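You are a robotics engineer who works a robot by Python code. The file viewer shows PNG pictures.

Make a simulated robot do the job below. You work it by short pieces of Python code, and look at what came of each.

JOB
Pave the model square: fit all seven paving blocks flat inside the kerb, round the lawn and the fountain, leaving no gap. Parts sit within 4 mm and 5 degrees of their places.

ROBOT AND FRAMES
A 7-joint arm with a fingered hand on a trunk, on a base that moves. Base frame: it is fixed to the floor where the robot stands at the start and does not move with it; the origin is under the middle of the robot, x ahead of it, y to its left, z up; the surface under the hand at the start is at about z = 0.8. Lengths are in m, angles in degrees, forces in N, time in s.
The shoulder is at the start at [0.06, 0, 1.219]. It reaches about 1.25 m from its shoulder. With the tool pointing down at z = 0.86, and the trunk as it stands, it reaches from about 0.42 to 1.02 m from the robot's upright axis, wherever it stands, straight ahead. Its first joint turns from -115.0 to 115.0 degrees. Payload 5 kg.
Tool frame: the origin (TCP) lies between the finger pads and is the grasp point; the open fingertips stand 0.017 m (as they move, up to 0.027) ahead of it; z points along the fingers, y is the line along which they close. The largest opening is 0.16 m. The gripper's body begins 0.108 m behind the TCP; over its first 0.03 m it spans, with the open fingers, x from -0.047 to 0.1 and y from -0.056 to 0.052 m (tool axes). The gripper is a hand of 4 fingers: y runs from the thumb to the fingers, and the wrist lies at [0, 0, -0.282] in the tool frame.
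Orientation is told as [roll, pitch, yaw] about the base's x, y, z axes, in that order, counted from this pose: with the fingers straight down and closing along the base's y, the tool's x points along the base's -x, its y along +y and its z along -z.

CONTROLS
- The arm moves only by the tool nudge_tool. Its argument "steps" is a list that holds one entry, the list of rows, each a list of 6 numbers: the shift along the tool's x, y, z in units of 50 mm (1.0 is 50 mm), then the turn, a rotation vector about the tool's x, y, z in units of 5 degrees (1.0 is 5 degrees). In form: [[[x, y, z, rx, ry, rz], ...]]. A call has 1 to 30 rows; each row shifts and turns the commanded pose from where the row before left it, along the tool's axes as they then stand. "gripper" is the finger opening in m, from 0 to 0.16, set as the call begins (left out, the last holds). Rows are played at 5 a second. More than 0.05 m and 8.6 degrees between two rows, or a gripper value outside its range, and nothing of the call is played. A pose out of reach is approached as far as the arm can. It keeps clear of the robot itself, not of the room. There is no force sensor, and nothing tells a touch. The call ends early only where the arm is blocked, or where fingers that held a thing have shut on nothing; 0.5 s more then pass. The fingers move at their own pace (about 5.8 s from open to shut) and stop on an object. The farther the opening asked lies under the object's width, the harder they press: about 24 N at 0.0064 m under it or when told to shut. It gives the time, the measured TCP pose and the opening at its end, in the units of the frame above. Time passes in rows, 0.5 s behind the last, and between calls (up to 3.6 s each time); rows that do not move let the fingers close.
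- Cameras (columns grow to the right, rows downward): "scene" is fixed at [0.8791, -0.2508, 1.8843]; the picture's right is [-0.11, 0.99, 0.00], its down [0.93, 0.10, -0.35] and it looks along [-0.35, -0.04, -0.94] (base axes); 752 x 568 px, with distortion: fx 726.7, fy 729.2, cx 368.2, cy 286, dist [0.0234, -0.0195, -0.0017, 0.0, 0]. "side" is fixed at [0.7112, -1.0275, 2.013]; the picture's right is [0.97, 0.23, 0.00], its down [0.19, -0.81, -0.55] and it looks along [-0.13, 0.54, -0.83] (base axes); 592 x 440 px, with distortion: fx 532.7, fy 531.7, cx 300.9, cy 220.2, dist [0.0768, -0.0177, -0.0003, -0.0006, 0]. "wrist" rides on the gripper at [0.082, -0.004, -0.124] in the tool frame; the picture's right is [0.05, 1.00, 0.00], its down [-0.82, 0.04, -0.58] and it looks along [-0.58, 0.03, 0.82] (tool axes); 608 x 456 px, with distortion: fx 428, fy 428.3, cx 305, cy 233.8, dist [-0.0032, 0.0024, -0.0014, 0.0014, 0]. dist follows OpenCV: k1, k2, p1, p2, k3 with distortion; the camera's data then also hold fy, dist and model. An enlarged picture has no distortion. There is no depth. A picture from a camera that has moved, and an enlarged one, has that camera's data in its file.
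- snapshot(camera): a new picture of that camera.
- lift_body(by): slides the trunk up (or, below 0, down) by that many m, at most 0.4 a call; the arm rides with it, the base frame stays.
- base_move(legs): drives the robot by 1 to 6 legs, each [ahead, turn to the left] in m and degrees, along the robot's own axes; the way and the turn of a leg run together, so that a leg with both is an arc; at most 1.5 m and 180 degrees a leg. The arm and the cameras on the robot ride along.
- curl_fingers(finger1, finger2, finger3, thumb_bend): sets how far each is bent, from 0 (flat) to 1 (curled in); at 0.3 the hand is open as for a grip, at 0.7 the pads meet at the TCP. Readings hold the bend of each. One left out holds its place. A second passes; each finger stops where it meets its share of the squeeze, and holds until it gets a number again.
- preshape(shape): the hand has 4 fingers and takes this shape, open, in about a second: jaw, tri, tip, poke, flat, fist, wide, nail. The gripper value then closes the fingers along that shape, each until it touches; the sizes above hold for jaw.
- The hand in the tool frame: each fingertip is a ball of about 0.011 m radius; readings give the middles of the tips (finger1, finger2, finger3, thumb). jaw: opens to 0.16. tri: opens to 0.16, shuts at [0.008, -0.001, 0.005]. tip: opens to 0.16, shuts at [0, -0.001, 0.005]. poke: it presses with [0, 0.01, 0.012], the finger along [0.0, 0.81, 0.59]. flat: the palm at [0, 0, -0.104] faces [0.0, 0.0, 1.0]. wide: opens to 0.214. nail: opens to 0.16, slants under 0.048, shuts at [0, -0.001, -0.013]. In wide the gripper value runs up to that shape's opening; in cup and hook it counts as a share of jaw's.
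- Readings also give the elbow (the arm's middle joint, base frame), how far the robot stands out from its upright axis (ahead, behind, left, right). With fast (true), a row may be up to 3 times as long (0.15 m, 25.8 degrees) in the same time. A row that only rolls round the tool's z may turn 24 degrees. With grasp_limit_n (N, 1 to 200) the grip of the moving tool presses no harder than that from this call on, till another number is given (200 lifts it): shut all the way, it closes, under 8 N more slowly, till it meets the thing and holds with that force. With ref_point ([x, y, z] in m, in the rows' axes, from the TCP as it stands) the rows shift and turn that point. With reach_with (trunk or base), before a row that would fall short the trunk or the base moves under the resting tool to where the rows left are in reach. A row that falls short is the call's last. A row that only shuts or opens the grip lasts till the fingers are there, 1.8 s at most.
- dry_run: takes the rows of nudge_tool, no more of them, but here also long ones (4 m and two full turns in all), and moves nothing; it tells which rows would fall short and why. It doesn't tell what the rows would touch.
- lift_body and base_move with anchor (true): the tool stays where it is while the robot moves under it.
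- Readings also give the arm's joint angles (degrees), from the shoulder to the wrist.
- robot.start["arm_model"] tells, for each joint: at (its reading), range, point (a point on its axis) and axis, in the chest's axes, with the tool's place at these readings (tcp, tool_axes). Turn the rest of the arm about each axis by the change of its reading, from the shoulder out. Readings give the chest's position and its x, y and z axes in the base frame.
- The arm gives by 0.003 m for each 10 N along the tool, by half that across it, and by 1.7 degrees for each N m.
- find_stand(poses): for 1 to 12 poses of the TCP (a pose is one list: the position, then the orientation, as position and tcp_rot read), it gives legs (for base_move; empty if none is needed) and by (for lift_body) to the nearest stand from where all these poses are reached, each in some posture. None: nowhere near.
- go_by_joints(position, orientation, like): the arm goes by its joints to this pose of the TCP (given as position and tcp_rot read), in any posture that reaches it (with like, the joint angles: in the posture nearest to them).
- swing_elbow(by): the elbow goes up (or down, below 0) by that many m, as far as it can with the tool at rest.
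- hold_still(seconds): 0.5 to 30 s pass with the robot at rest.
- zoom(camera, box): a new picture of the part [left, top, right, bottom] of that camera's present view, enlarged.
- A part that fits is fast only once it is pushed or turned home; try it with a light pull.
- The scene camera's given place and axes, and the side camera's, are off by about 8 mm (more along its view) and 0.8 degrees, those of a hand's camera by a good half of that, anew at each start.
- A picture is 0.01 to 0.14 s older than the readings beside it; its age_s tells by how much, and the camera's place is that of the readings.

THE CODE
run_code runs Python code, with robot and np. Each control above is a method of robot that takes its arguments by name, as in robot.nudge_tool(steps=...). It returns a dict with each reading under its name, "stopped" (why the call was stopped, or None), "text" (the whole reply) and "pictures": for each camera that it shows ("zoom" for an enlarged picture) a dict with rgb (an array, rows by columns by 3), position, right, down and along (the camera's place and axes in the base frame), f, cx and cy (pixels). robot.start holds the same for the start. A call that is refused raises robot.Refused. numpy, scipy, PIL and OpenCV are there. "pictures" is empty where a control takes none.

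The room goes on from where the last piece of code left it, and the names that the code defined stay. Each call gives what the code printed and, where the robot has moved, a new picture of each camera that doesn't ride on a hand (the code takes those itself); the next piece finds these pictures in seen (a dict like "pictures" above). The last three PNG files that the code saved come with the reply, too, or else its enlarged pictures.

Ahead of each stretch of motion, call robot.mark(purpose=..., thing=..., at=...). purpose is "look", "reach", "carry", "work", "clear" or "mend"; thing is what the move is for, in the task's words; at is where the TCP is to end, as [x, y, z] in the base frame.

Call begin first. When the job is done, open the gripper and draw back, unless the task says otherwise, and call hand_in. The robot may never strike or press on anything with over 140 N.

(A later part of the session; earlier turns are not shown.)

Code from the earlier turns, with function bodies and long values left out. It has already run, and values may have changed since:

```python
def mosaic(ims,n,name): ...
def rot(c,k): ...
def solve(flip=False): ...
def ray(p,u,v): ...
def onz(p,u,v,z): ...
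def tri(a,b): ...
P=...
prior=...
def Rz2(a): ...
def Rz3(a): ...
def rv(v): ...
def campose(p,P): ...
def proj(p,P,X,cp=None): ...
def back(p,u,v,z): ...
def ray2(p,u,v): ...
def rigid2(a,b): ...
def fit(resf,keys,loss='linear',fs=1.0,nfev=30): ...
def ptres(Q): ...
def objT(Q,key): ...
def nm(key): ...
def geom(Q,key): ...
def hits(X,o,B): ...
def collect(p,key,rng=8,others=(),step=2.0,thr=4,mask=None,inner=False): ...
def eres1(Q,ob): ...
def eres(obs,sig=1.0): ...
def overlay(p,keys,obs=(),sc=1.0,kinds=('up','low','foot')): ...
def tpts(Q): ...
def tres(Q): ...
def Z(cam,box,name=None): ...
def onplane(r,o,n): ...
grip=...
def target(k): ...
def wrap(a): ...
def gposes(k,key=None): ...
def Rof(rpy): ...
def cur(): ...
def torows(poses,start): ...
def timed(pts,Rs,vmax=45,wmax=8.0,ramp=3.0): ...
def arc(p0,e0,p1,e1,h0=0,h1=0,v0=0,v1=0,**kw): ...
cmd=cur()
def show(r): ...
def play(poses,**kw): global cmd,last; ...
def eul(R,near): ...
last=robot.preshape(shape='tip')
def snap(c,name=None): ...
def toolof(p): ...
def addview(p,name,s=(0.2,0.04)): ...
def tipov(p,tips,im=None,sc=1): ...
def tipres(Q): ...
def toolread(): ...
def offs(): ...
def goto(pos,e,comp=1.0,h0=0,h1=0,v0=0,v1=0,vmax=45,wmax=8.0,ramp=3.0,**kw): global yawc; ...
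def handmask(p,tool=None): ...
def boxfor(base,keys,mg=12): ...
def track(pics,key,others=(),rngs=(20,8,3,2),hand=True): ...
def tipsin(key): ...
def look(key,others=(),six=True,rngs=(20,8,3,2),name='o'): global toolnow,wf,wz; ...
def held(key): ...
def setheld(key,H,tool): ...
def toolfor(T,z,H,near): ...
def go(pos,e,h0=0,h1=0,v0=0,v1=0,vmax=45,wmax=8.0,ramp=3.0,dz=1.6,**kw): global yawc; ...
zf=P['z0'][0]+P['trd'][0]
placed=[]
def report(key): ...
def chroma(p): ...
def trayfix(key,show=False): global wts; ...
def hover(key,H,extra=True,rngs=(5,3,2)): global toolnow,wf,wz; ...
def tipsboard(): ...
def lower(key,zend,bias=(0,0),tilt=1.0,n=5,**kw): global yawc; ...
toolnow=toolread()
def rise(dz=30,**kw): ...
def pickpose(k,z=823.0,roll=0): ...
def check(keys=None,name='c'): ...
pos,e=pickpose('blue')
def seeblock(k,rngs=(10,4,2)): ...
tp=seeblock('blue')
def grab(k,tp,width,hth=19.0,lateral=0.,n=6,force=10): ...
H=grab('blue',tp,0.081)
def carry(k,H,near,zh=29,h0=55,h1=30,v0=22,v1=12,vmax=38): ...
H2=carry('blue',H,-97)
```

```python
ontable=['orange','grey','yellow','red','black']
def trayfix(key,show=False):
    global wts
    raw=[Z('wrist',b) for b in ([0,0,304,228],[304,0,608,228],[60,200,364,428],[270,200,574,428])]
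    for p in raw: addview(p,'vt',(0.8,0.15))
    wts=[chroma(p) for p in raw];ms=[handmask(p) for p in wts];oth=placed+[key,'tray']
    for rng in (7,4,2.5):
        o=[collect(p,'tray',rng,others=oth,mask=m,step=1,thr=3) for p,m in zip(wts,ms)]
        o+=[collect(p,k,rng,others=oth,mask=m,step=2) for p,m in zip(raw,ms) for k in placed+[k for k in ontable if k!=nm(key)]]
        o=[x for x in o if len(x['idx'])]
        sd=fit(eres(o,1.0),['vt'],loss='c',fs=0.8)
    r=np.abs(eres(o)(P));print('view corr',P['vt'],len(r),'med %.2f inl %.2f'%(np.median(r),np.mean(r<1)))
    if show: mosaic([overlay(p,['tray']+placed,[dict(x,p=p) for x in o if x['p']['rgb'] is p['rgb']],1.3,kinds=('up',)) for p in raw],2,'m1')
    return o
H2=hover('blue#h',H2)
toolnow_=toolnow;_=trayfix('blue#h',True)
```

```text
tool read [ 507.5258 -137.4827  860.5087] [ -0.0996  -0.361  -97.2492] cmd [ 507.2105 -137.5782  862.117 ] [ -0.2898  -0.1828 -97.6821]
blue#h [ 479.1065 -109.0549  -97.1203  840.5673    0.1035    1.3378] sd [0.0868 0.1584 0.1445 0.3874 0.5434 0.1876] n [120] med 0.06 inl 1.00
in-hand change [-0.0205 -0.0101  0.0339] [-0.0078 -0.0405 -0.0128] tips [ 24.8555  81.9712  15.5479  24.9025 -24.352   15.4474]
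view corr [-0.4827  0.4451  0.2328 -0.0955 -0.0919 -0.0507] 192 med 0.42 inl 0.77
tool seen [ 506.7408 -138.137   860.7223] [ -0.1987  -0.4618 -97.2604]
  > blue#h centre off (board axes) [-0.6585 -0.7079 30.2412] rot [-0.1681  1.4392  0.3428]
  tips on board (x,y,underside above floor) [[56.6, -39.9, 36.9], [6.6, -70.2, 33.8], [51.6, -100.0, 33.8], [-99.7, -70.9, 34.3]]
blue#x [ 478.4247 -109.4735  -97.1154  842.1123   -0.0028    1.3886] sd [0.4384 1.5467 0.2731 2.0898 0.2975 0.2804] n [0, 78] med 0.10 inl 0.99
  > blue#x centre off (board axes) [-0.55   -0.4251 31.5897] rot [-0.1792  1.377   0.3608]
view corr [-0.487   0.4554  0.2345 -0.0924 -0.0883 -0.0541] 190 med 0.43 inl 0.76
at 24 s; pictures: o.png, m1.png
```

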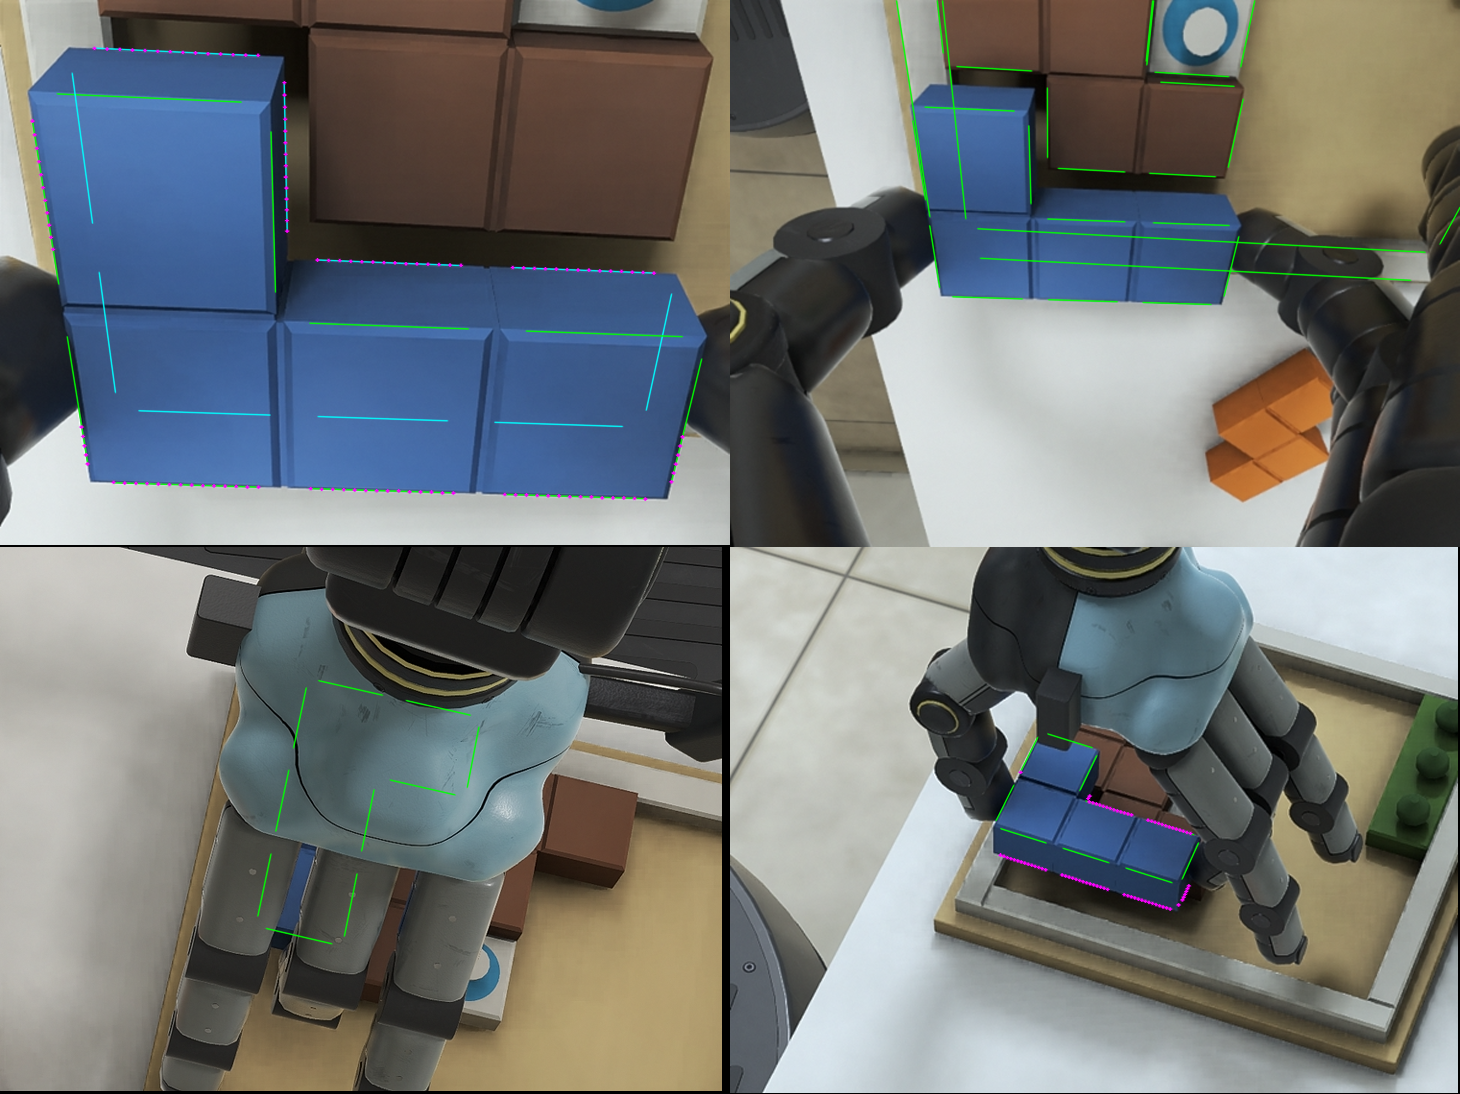

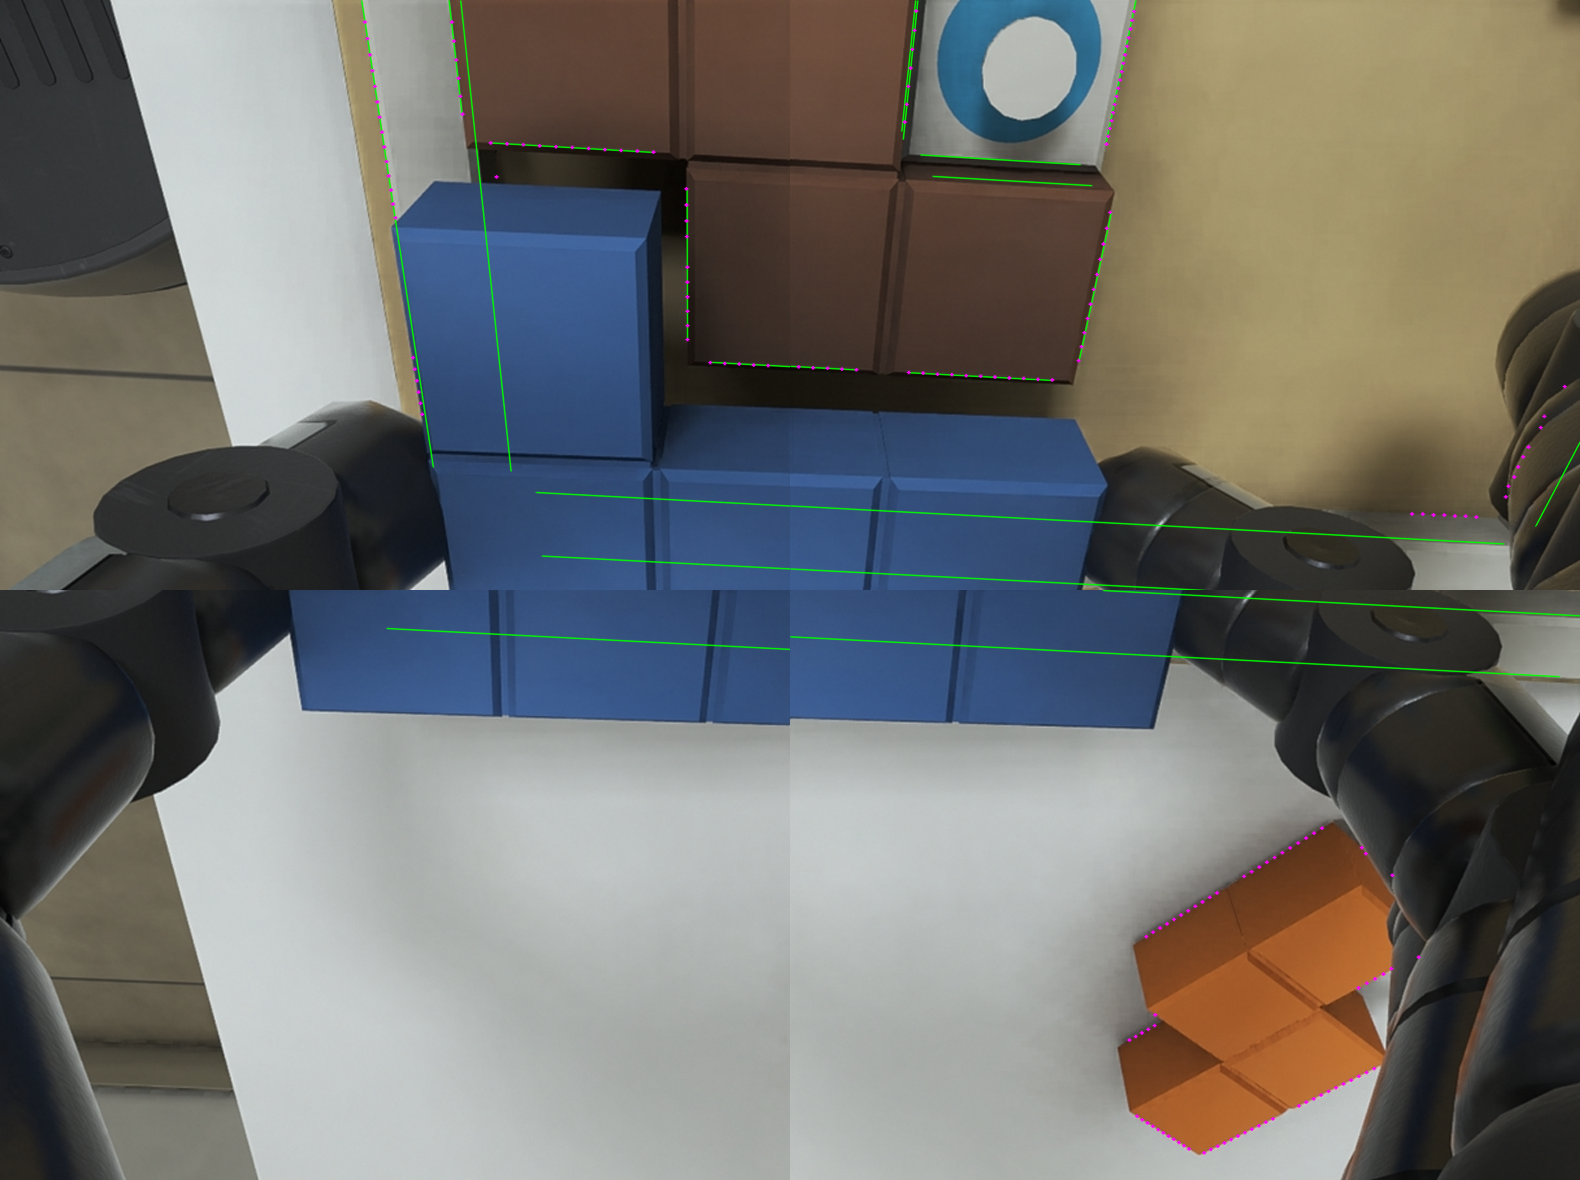

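```python
lower('blue#h',9.0,bias=(0.1,-0.1),tilt=0.7,n=6);print(last['bend'])
H3=hover('blue#h',H2)
```

```text
shift [  0.4485   0.457  -21.0861] turn [-0.0144 -1.0142 -0.3428]
6 rows
t 25.4 pos [0.5078, -0.1384, 0.8411] rot [0.9, -0.2, -97.9] w 0.098 stopped None
 tips [[0.0301, 0.1007, 0.0027], [0.0, 0.0506, 0.0062], [-0.03, 0.0955, 0.0063], [-0.0003, -0.0557, 0.004]] J [17.5, 40.2, 0.5, 131.5, -3.3, 7.5, -6.0]
 meas-cmd [ 0.141  -1.2788  0.0691] [-0.1654 -0.1617  0.1275]
[0.22, 0.5, 0.27, 0.44]
tool read [ 507.6541 -138.2364  839.4363] [  0.9549  -0.181  -97.8036] cmd [ 507.659  -137.1212  841.0309] [  0.7169  -0.0586 -98.027 ]
blue#h [ 479.8889 -109.4749  -97.7112  819.0426    0.0797    0.3199] sd [0.6897 1.2803 0.9586 2.6084 3.0538 0.8258] n [64] med 0.04 inl 1.00
in-hand change [ 0.0499 -0.0027 -0.052 ] [ 0.0422 -0.0792  0.0414] tips [ 24.8649  81.9822  15.5227  24.992  -24.3407  15.3437]
view corr [ 0.1415  1.1916  0.0142  0.0727 -0.0905 -0.1593] 140 med 0.24 inl 0.91
tool seen [ 507.4511 -139.0396  840.0208] [  0.7851  -0.1177 -97.7257]
  > blue#h centre off (board axes) [ 0.5125 -1.2815  9.4631] rot [ 0.1002  0.4973 -0.1574]
  tips on board (x,y,underside above floor) [[57.7, -41.5, 18.1], [7.5, -71.4, 14.0], [52.3, -101.6, 14.5], [-98.8, -71.2, 12.6]]
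blue#x [ 479.1017 -111.761   -97.1032  821.2997    0.1617    0.4449] sd [0.4772 1.7264 0.3182 2.4056 0.2996 0.2975] n [0, 73] med 0.22 inl 0.66
  > blue#x centre off (board axes) [ 0.4284 -2.5993 11.027 ] rot [0.1039 0.4618 0.373 ]
at 25 s; pictures: scene, side, o.png
```

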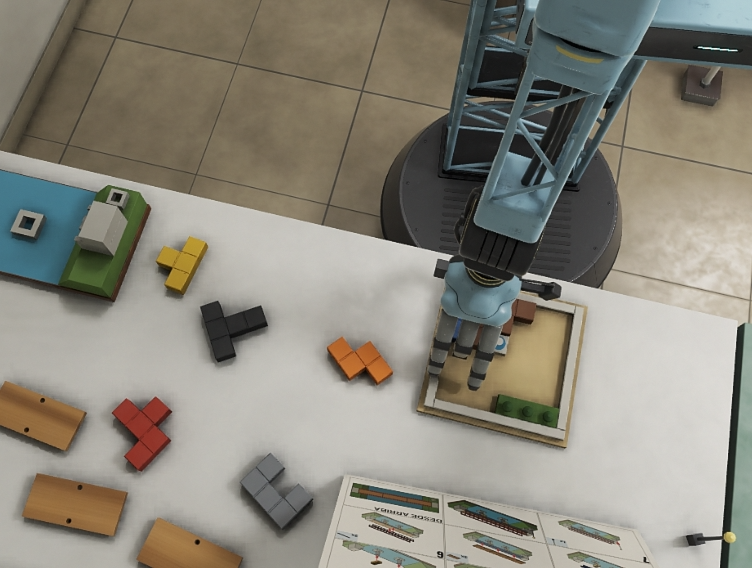

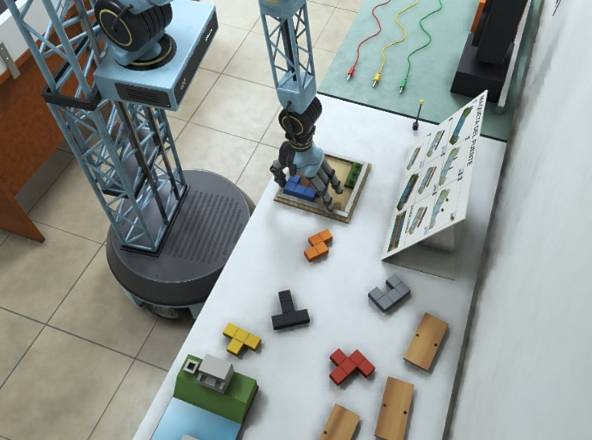

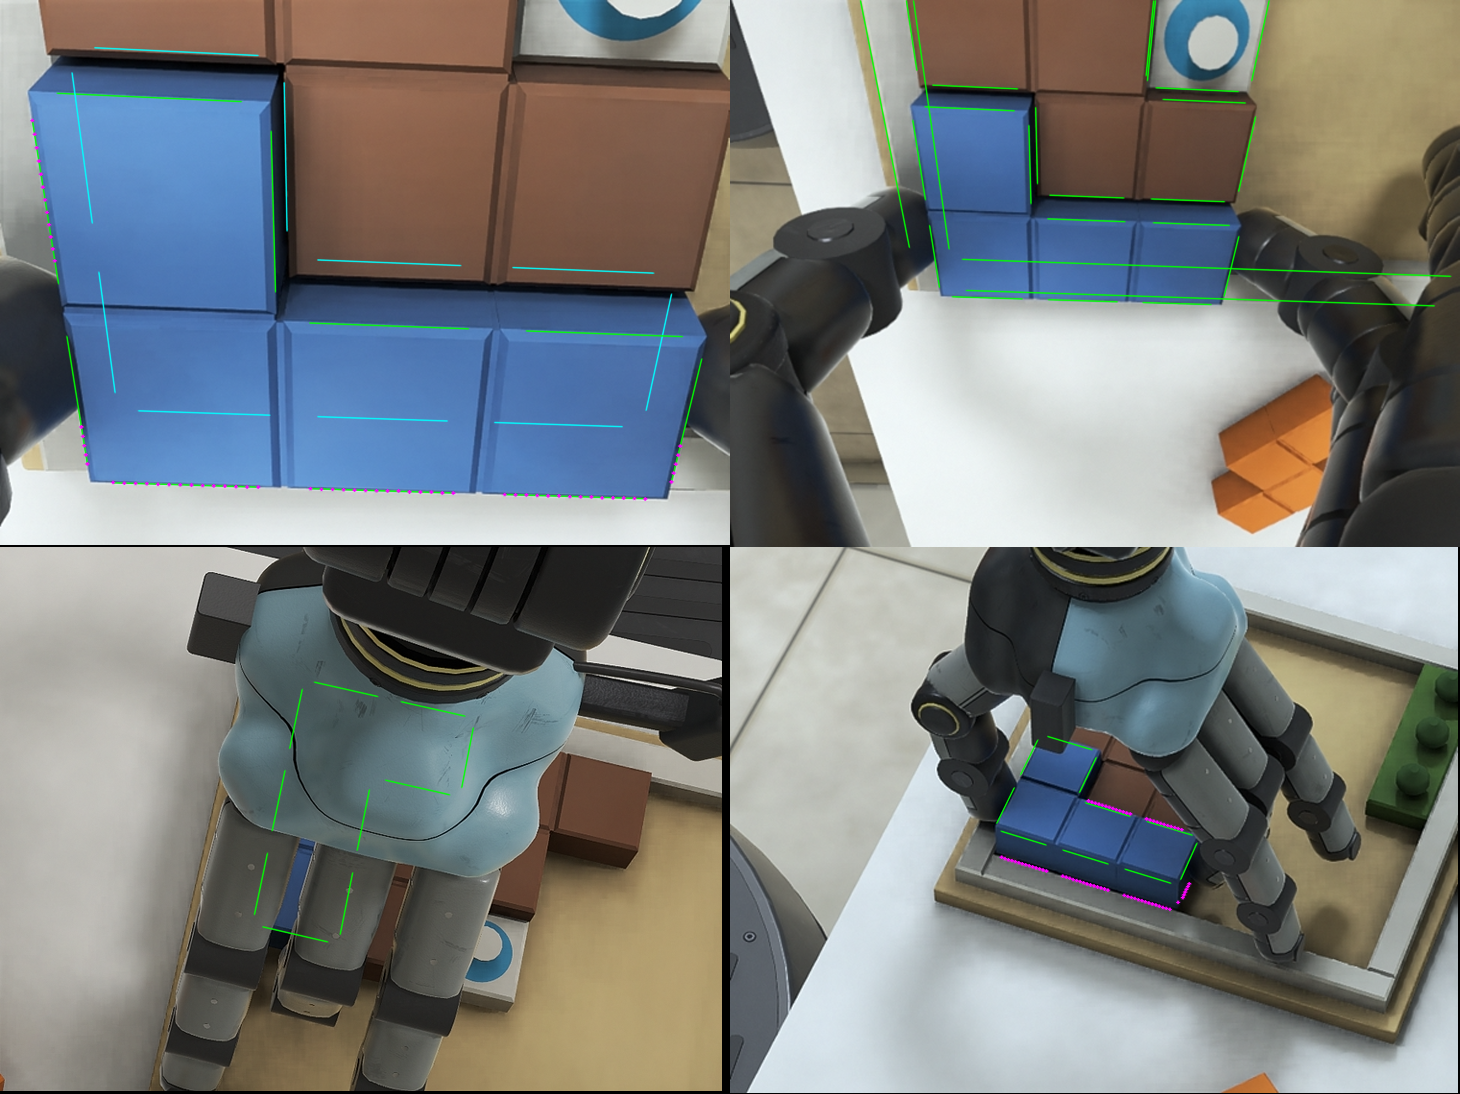

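```python
def bshift(dx,dy,dz,n=1,**kw):
    d=Rz3(P['tray'][2])@np.array([dx,dy,dz],float)
    return play([(cmd[0]+d*(i+1)/n,cmd[1]) for i in range(n)],**kw)
def release(k,w):
    global toolnow
    robot.mark(purpose='clear',thing=k+' paving block',at=[cmd[0][0]/1000,cmd[0][1]/1000,cmd[0][2]/1000+0.03])
    play([cmd],gripper=w);print(last['bend'])
    wf=snap('wrist');toolnow=toolof(wf);P[k+'@t']=target(k)
    sd_=Z('side',[270,135,380,225])
    mosaic([overlay(wf,[k+'@t'],(),1.4,kinds=('up',)),overlay(sd_,[k+'@t'],(),1.44,kinds=('up',))],2,'o')
bshift(-0.3,1.1,-0.5)
release('blue',0.103)
```

```text
1 rows
t 25.9 pos [0.5072, -0.1369, 0.8397] rot [0.9, -0.2, -97.9] w 0.098 stopped None
 tips [[0.0301, 0.1007, 0.0027], [0.0, 0.0506, 0.0062], [-0.03, 0.0955, 0.0063], [-0.0003, -0.0557, 0.004]] J [17.4, 40.3, 0.5, 131.6, -3.2, 7.3, -5.9]
 meas-cmd [-0.3047 -0.9085 -0.8309] [-0.1654 -0.1617  0.1275]
1 rows
t 26.8 pos [0.5073, -0.1369, 0.8397] rot [0.9, -0.2, -97.9] w 0.1034 stopped None
 tips [[0.0301, 0.1007, 0.0027], [0.0002, 0.0535, 0.0063], [-0.03, 0.0955, 0.0063], [0.0001, -0.0571, 0.0038]] J [17.4, 40.3, 0.5, 131.6, -3.2, 7.3, -5.9]
 meas-cmd [-0.2047 -0.9085 -0.8309] [-0.1654 -0.1617  0.1275]
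[0.22, 0.49, 0.27, 0.42]
at 27 s; pictures: scene, side, o.png
```

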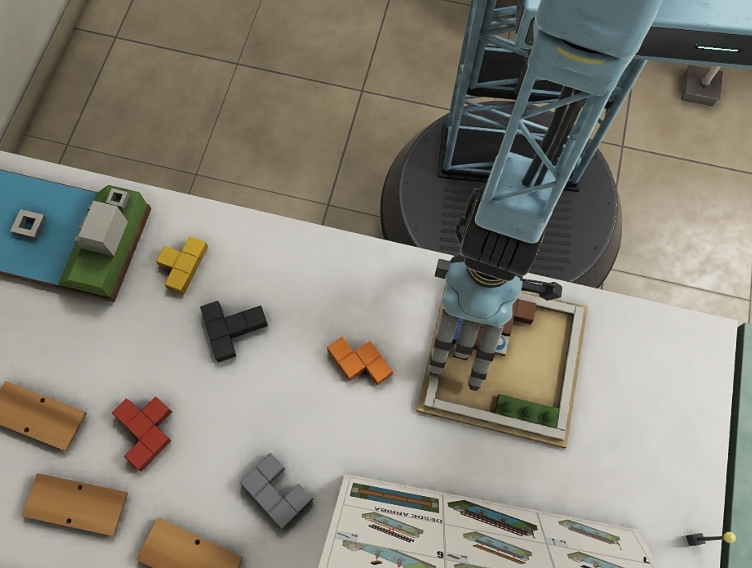

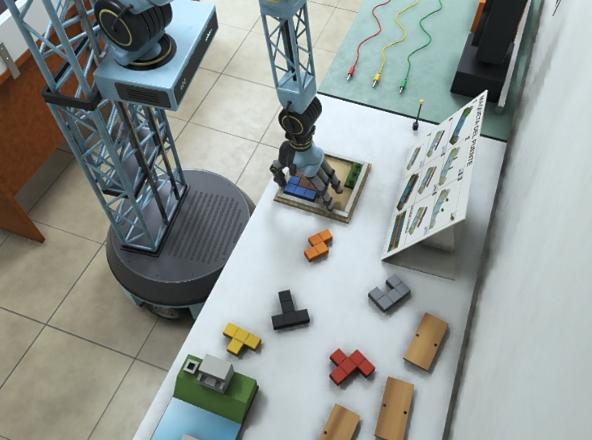

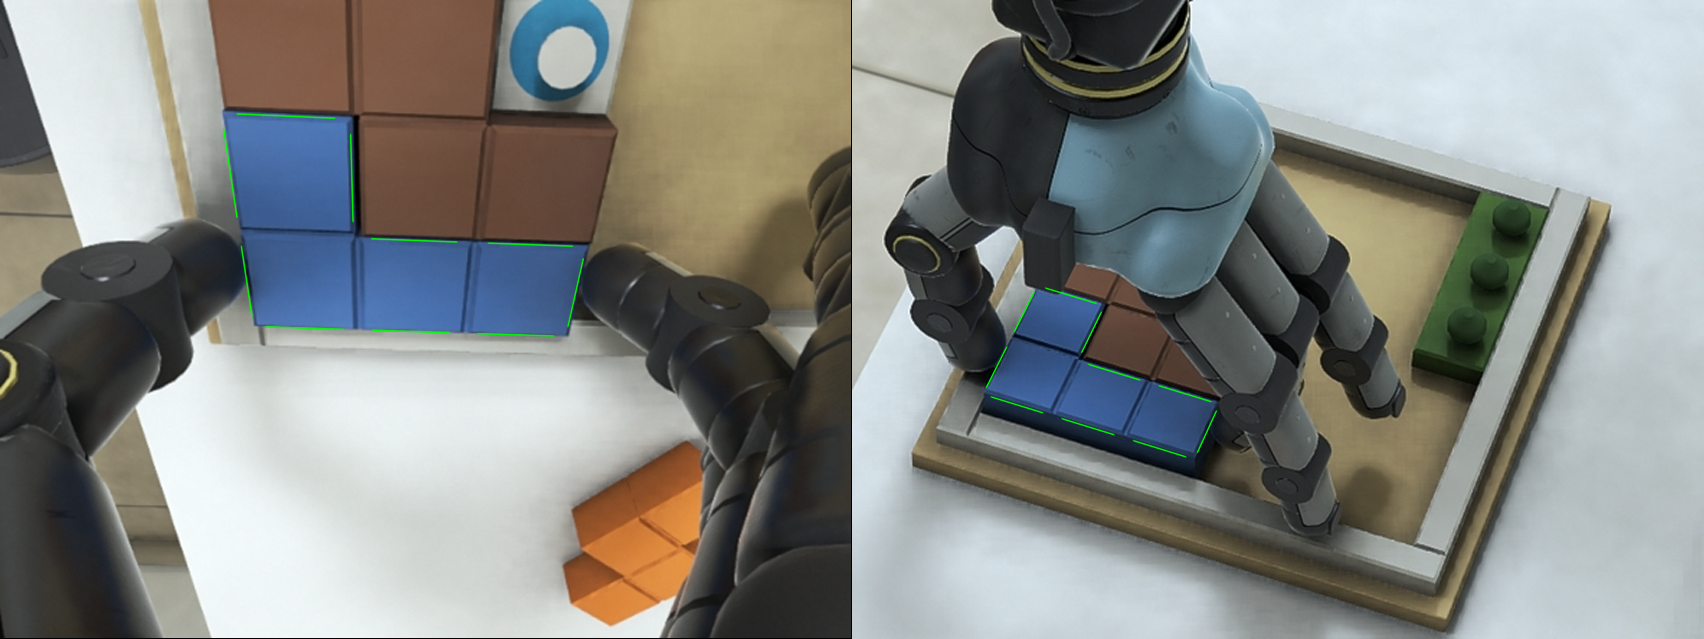

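```python
grip.update({'orange':((0.5,4),2,90),'yellow':((3.8,4),3,0),'red':((4,2),3,90)})
for ks_ in (['orange','yellow'],):
    L=[(np.array([550,-200,890.]),Rof([0,0,-20]))]
    for k in ks_:
        for g in gposes(k): L.append((np.r_[g[:2],825],Rof([0,0,g[2]])))
    print(ks_,[gposes(k) for k in ks_],robot.dry_run(steps=[torows(L,cmd)])['text'])
print(last['text'])
```

```text
['orange', 'yellow'] [(array([ 591.2565, -292.9009,   42.4212]), array([505.7868, -21.6332,  82.5238])), (array([ 466.6627, -590.2878,   75.2182]), array([604.0402, -34.527 ,  -7.4762]))] every row is in reach
fingertips at the last pose, as now bent (base frame): [[0.587, 0.068, 0.821], [0.611, 0.017, 0.818], [0.646, 0.055, 0.819], [0.597, -0.092, 0.821]]
time: 26.8
position: [0.5073, -0.1369, 0.8397]
tcp_rot: [0.9, -0.2, -97.9]
width: 0.1034
shape: tip
bend: [0.22, 0.49, 0.27, 0.42]
fingertips: [[0.0301, 0.1007, 0.0027], [0.0002, 0.0535, 0.0063], [-0.03, 0.0955, 0.0063], [0.0001, -0.0571, 0.0038]]
joint angles: [17.4, 40.3, 0.5, 131.6, -3.2, 7.3, -5.9]
elbow: [0.403, -0.1075, 1.5714]
joints allow a turn about the tool's z of: [250.0, -230.0]
trunk travel left (down, up): [-0.574, 0.416]
robot x, y, heading: [0.0015, 0.0006, 0.0]
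stands out: [0.626, 0.31, 0.35, 0.35]
chest position: [0.0003, -0.0009, 1.2182]
chest axes: [[1.0, 0.0, -0.0001], [0.0, 1.0, 0.0], [0.0001, 0.0, 1.0]]
at 27 s; pictures: scene, side
```

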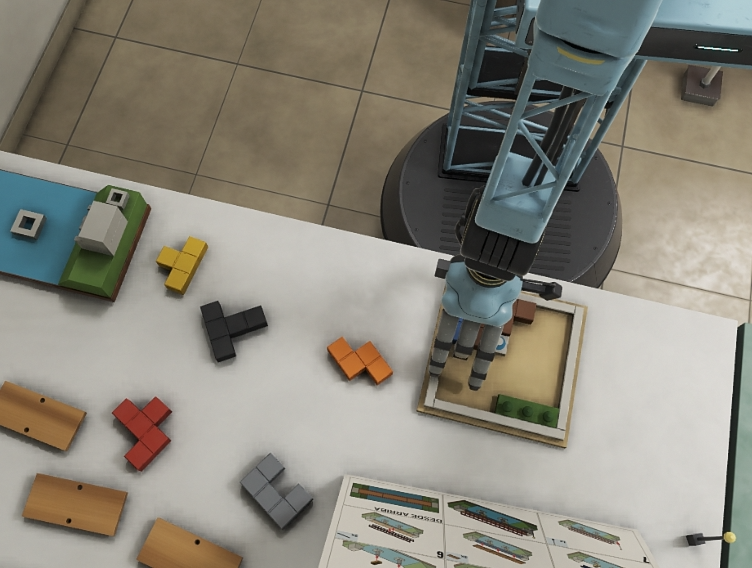

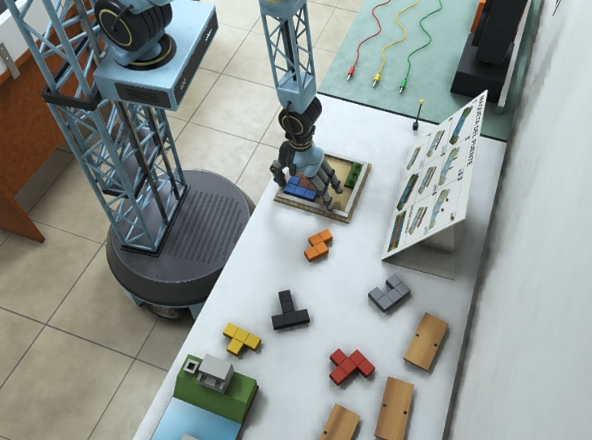

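```python
placed.append('blue@t')
rise(28,gripper=0.110)
pos,e=pickpose('orange',824.0,roll=2.0)
robot.mark(purpose='reach',thing='orange paving block',at=list(pos/1000))
go(pos,e,h0=30,h1=50,v1=35,vmax=36,dz=0.5,gripper=0.078);print(last['bend'])
tp=seeblock('orange');print(P['orange'])
check()
```

```text
3 rows
t 27.9 pos [0.507, -0.1377, 0.8666] rot [0.9, -0.2, -97.9] w 0.1099 stopped None
 tips [[0.0303, 0.1228, -0.0134], [-0.0003, 0.0647, 0.0075], [-0.03, 0.1215, -0.012], [0.0001, -0.069, 0.004]] J [17.8, 36.8, 0.8, 132.3, -3.2, 10.1, -6.1]
 meas-cmd [-0.5047 -1.7085 -1.9309] [-0.1654 -0.1617  0.1275]
22 rows
t 32.8 pos [0.5902, -0.2921, 0.8246] rot [1.9, -0.1, 42.4] w 0.0781 stopped None
 tips [[0.0302, 0.1253, -0.0149], [-0.0002, 0.0489, 0.0063], [-0.03, 0.1223, -0.0127], [-0.0001, -0.0523, 0.0042]] J [55.7, 54.7, 33.9, 109.7, -52.3, 34.4, -119.2]
 meas-cmd [-0.0452 -0.3058  0.0477] [-0.0064 -0.1413 -0.0213]
[0.01, 0.51, 0.02, 0.5]
tool [ 591.603  -292.4844  823.956 ] [ 1.8313 -0.0521 42.3938]
orange#h [ 581.2065 -324.0531   42.3724  799.127    -0.1482    0.0592] sd [0.0668 0.0529 0.0604 0.1438 0.1126 0.135 ] n [129] med 0.12 inl 0.97
tips in block [[ 29.0918  65.3675  20.2475]
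 [ 29.0337 -35.8465  18.9891]]
[ 579.2173 -324.2415   42.4212]
brown@t [487.5424 -49.2705 262.6225] sd [0.0982 0.0971 0.1324] n [85, 0] med 0.06 inl 1.00
  > brown@t centre off (board axes) [0.5833 0.2944 0.    ] rot [0.     0.     0.0987]
blue@t [ 479.3765 -107.9569  262.4114] sd [0.0881 0.1102 0.1427] n [117, 27] med 0.18 inl 0.76
  > blue@t centre off (board axes) [0.0164 1.0168 0.    ] rot [ 0.      0.     -0.1124]
at 33 s; pictures: scene, side, o.png, c.png
```

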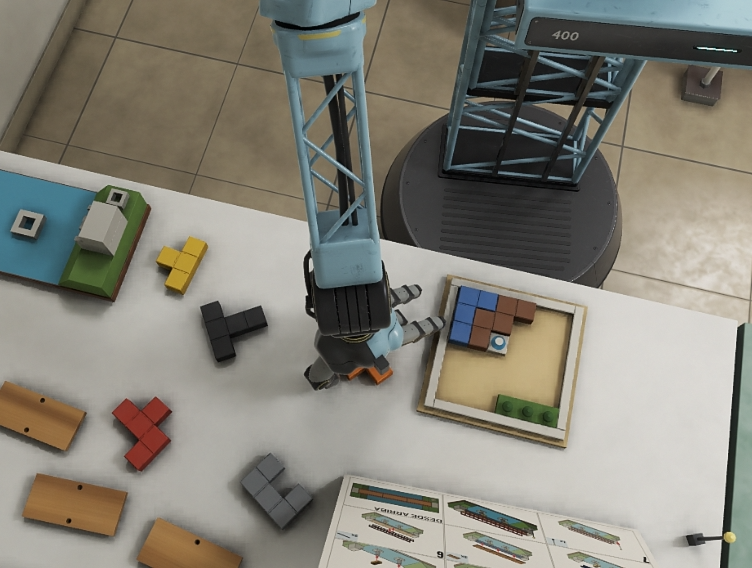

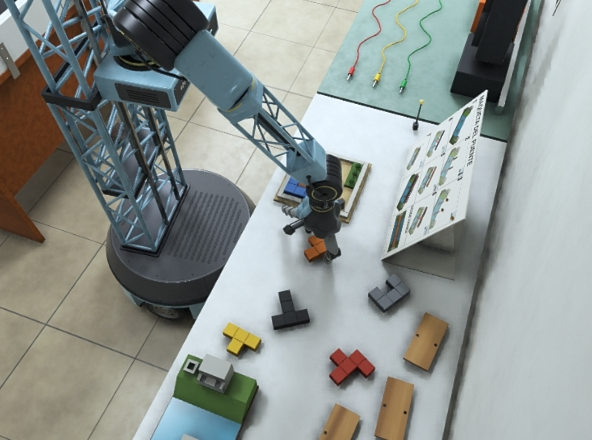

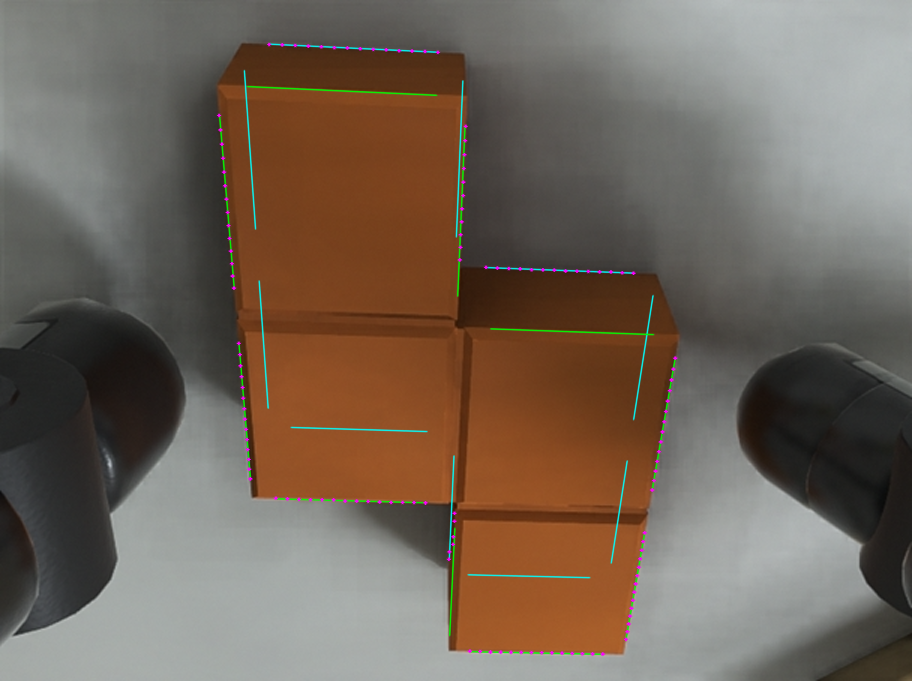

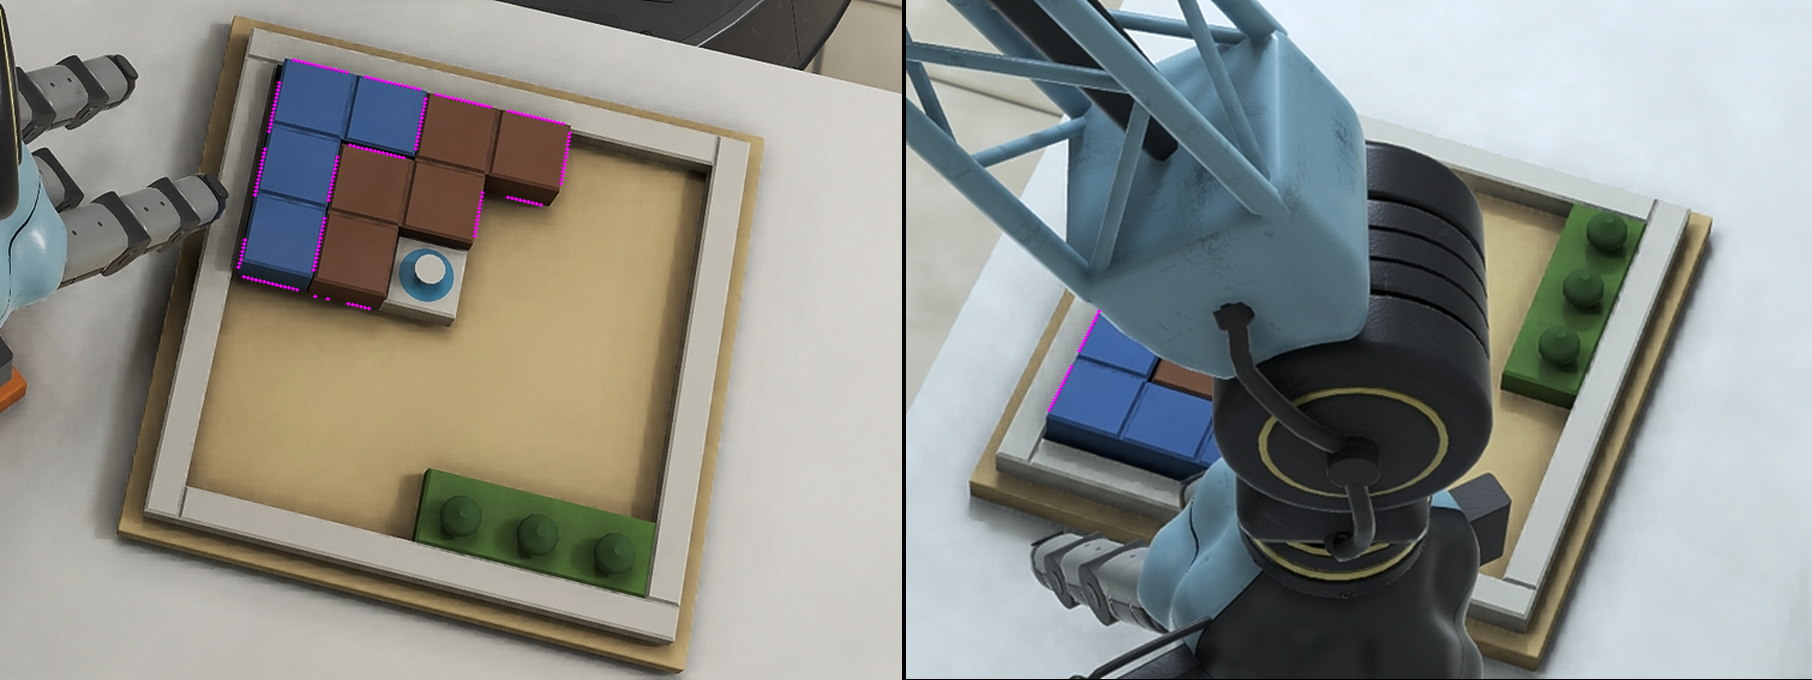

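```python
H=grab('orange',tp,0.049,hth=19.0,n=7)
```

```text
settle [ 0.      0.     -1.2475]
7 rows
t 34.6 pos [0.5901, -0.2912, 0.8234] rot [1.8, -0.1, 42.4] w 0.0553 stopped None
 tips [[0.0304, 0.0994, 0.0032], [0.0003, 0.0358, 0.0058], [-0.0303, 0.104, 0.0009], [0.0003, -0.0409, 0.0031]] J [55.6, 54.9, 33.7, 109.7, -52.5, 34.2, -119.0]
 meas-cmd [-0.1452  0.5942  0.0952] [-0.0802 -0.2087 -0.0214]
[0.23, 0.57, 0.19, 0.56]
tool [ 590.6606 -292.7913  823.0974] [ 2.1471 -0.1879 42.4828]
orange#h [ 579.9347 -324.3763   42.5016  800.7332    0.0205    0.6244] sd [0.1253 0.0724 0.0628 0.2338 0.1648 0.3632] n [106] med 0.12 inl 0.94
tips in block [[ 28.8344  52.168   17.7366]
 [ 28.8089 -24.5784  18.1461]]
at 35 s; pictures: scene, side, o.png
```

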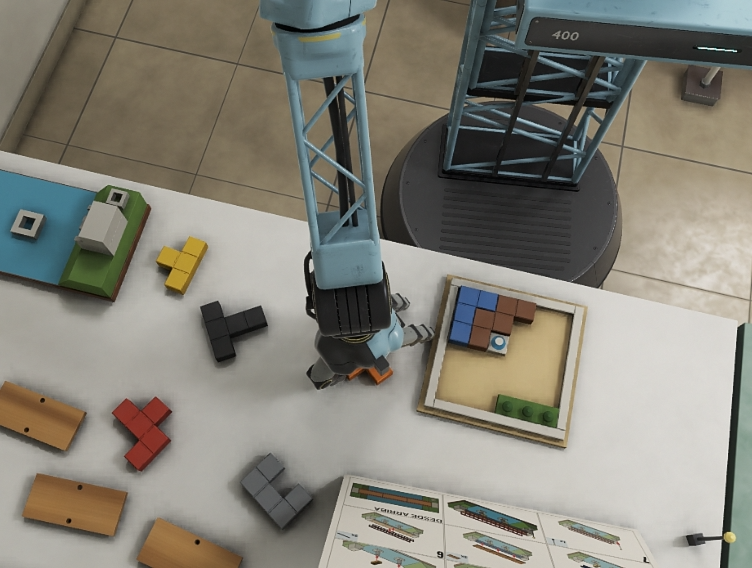

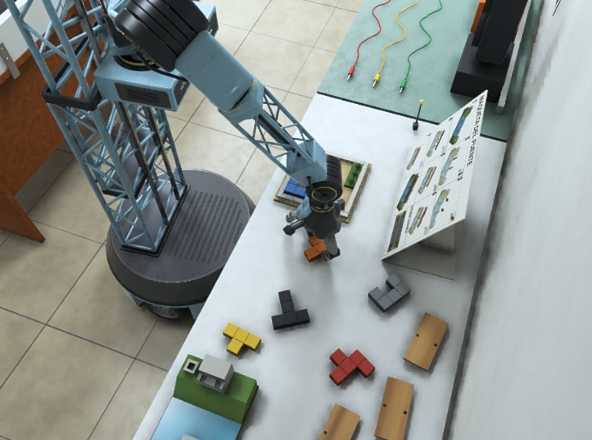

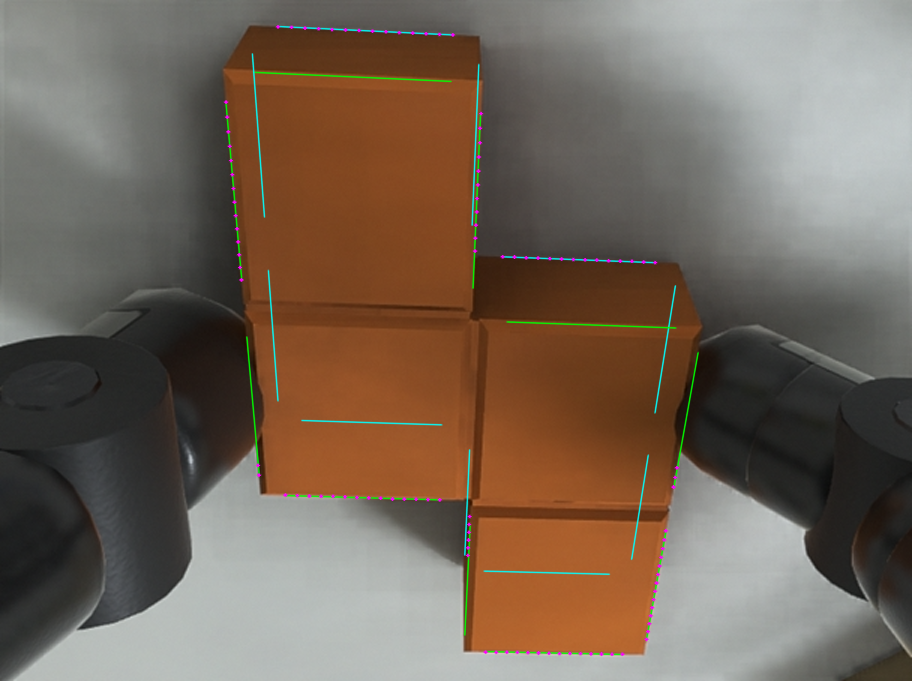

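```python
ontable.remove('orange')
H2=carry('orange',H,82,v0=30,h0=50,h1=25,v1=12)
```

```text
[504.4762 -22.4263 861.5184] [ 1.7103 -0.6345 82.5082]
13 rows
t 37.7 pos [0.5058, -0.0228, 0.8623] rot [1.7, -0.5, 82.3] w 0.0553 stopped None
 tips [[0.03, 0.0945, 0.0049], [0.0003, 0.0358, 0.0058], [-0.0296, 0.0992, 0.0032], [0.0003, -0.0409, 0.0031]] J [36.7, 44.8, 37.9, 133.6, -69.5, 26.9, -112.0]
 meas-cmd [ 1.3238 -0.3737 -0.2184] [-0.1347  0.0075 -0.2083]
[0.27, 0.57, 0.23, 0.56]
tool read [504.6672 -20.5879 861.0271] [ 1.7405 -0.5231 82.3214] cmd [504.4762 -22.4263 862.5184] [ 1.7103 -0.6345 82.5082]
orange#h [516.8301 -51.7256  82.2768 838.7267  -0.3061  -0.3351] sd [0.0923 0.0973 0.0589 0.2312 0.2405 0.243 ] n [107] med 0.09 inl 1.00
in-hand change [ 0.1209 -0.0036 -0.1214] [0.4038 0.1452 0.0609] tips [ 28.8554  52.0805  18.0577  28.9112 -24.6669  17.9272]
view corr [ 0.1478 -0.7353 -0.0449 -0.0437  0.0599  0.1525] 119 med 0.19 inl 0.88
tool seen [504.2831 -21.0853 860.6977] [ 1.8807 -0.5573 82.2309]
  > orange#h centre off (board axes) [-0.3892  1.1619 28.1118] rot [-0.2249 -0.2323 -0.336 ]
  tips on board (x,y,underside above floor) [[-156.4, 15.9, 38.1], [-97.6, 45.3, 35.5], [-160.7, 75.5, 40.5], [-20.8, 44.9, 33.6]]
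orange#x [516.2931 -52.188   82.3725 838.5623  -0.1322  -0.1339] sd [0.1016 0.101  0.1838 0.2256 0.2513 0.2562] n [31, 71] med 0.11 inl 1.00
  > orange#x centre off (board axes) [-0.5425  1.1405 28.4137] rot [-0.1135 -0.1501 -0.1513]
at 38 s; pictures: scene, side, o.png
```

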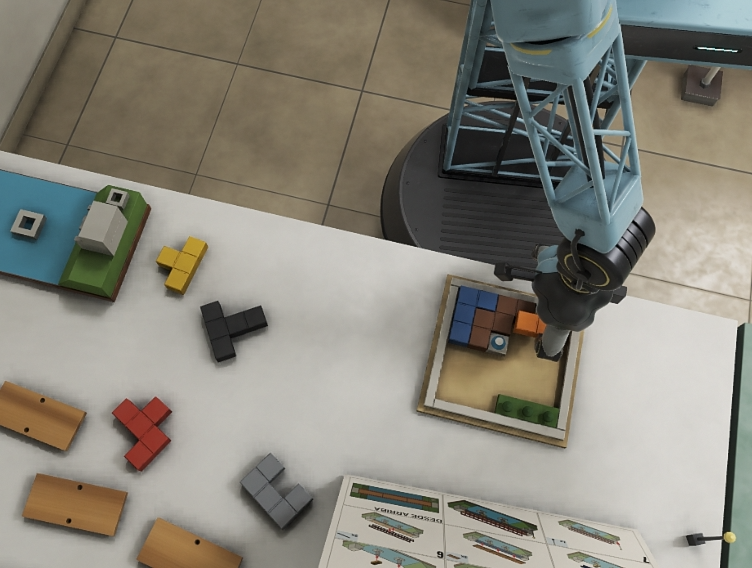

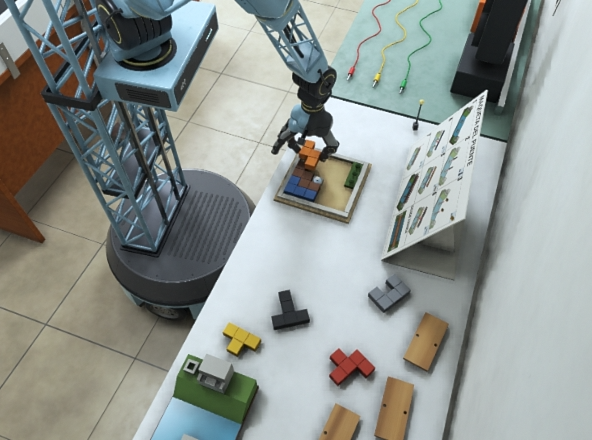

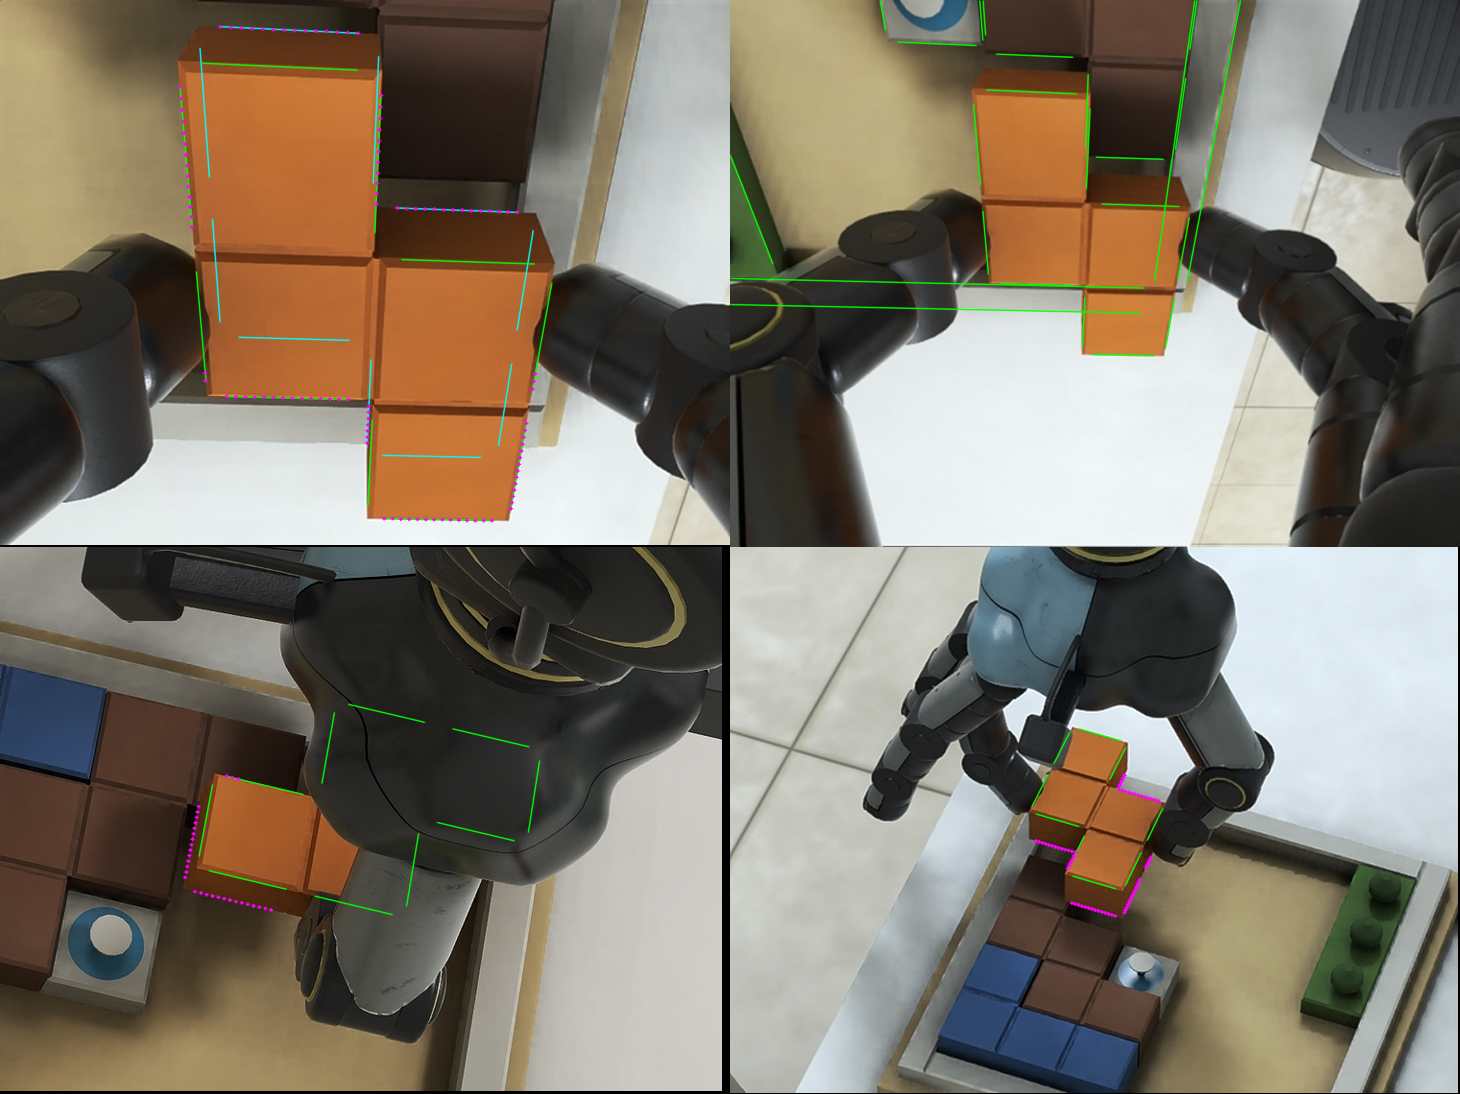

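```python
lower('orange#h',4.9,bias=(0.15,0.2),tilt=0.3,n=6)
H3=hover('orange#h',H2)
```

```text
shift [  0.4371  -1.0612 -23.2114] turn [0.076  0.0603 0.336 ]
6 rows
t 39.2 pos [0.5057, -0.0236, 0.8398] rot [1.6, -0.7, 82.8] w 0.0553 stopped None
 tips [[0.03, 0.0945, 0.0049], [0.0003, 0.0358, 0.0058], [-0.0296, 0.0992, 0.0032], [0.0003, -0.0409, 0.0031]] J [34.5, 46.9, 34.7, 133.0, -73.6, 25.1, -109.1]
 meas-cmd [ 0.7866 -0.1125  0.493 ] [-0.0247 -0.1781 -0.0455]
tool read [504.3419 -22.4681 839.4872] [ 1.7938 -0.5594 82.8128] cmd [504.9134 -23.4875 839.307 ] [ 1.7798 -0.7022 82.8433]
orange#h [516.6913 -53.5814  82.761  817.3561  -0.3811  -0.144 ] sd [0.1732 0.199  0.0812 0.2871 0.3708 0.5291] n [76] med 0.07 inl 0.95
in-hand change [ 0.1027  0.0553 -0.2023] [-0.129   0.1374  0.0139] tips [ 28.9116  52.0765  17.8073  28.977  -24.671   17.8499]
view corr [ 0.1421 -1.4989  0.3836 -0.0931  0.058   0.0853] 122 med 0.26 inl 0.91
tool seen [503.9453 -23.2219 838.4343] [ 1.8955 -0.6464 82.7745]
  > orange#h centre off (board axes) [-0.5042 -1.0578  6.0138] rot [-0.2729 -0.0895  0.2002]
  tips on board (x,y,underside above floor) [[-156.2, 12.8, 15.8], [-97.6, 42.8, 13.3], [-161.1, 72.4, 18.3], [-20.9, 43.2, 11.3]]
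orange#x [516.2412 -53.2942  82.8575 815.6153  -0.2892  -0.1105] sd [0.3062 1.2026 0.2304 1.3768 0.2987 0.2884] n [15, 44] med 0.08 inl 1.00
  > orange#x centre off (board axes) [-0.7038 -0.0909  5.3841] rot [-0.2727 -0.1464  0.3337]
at 39 s; pictures: scene, side, o.png
```

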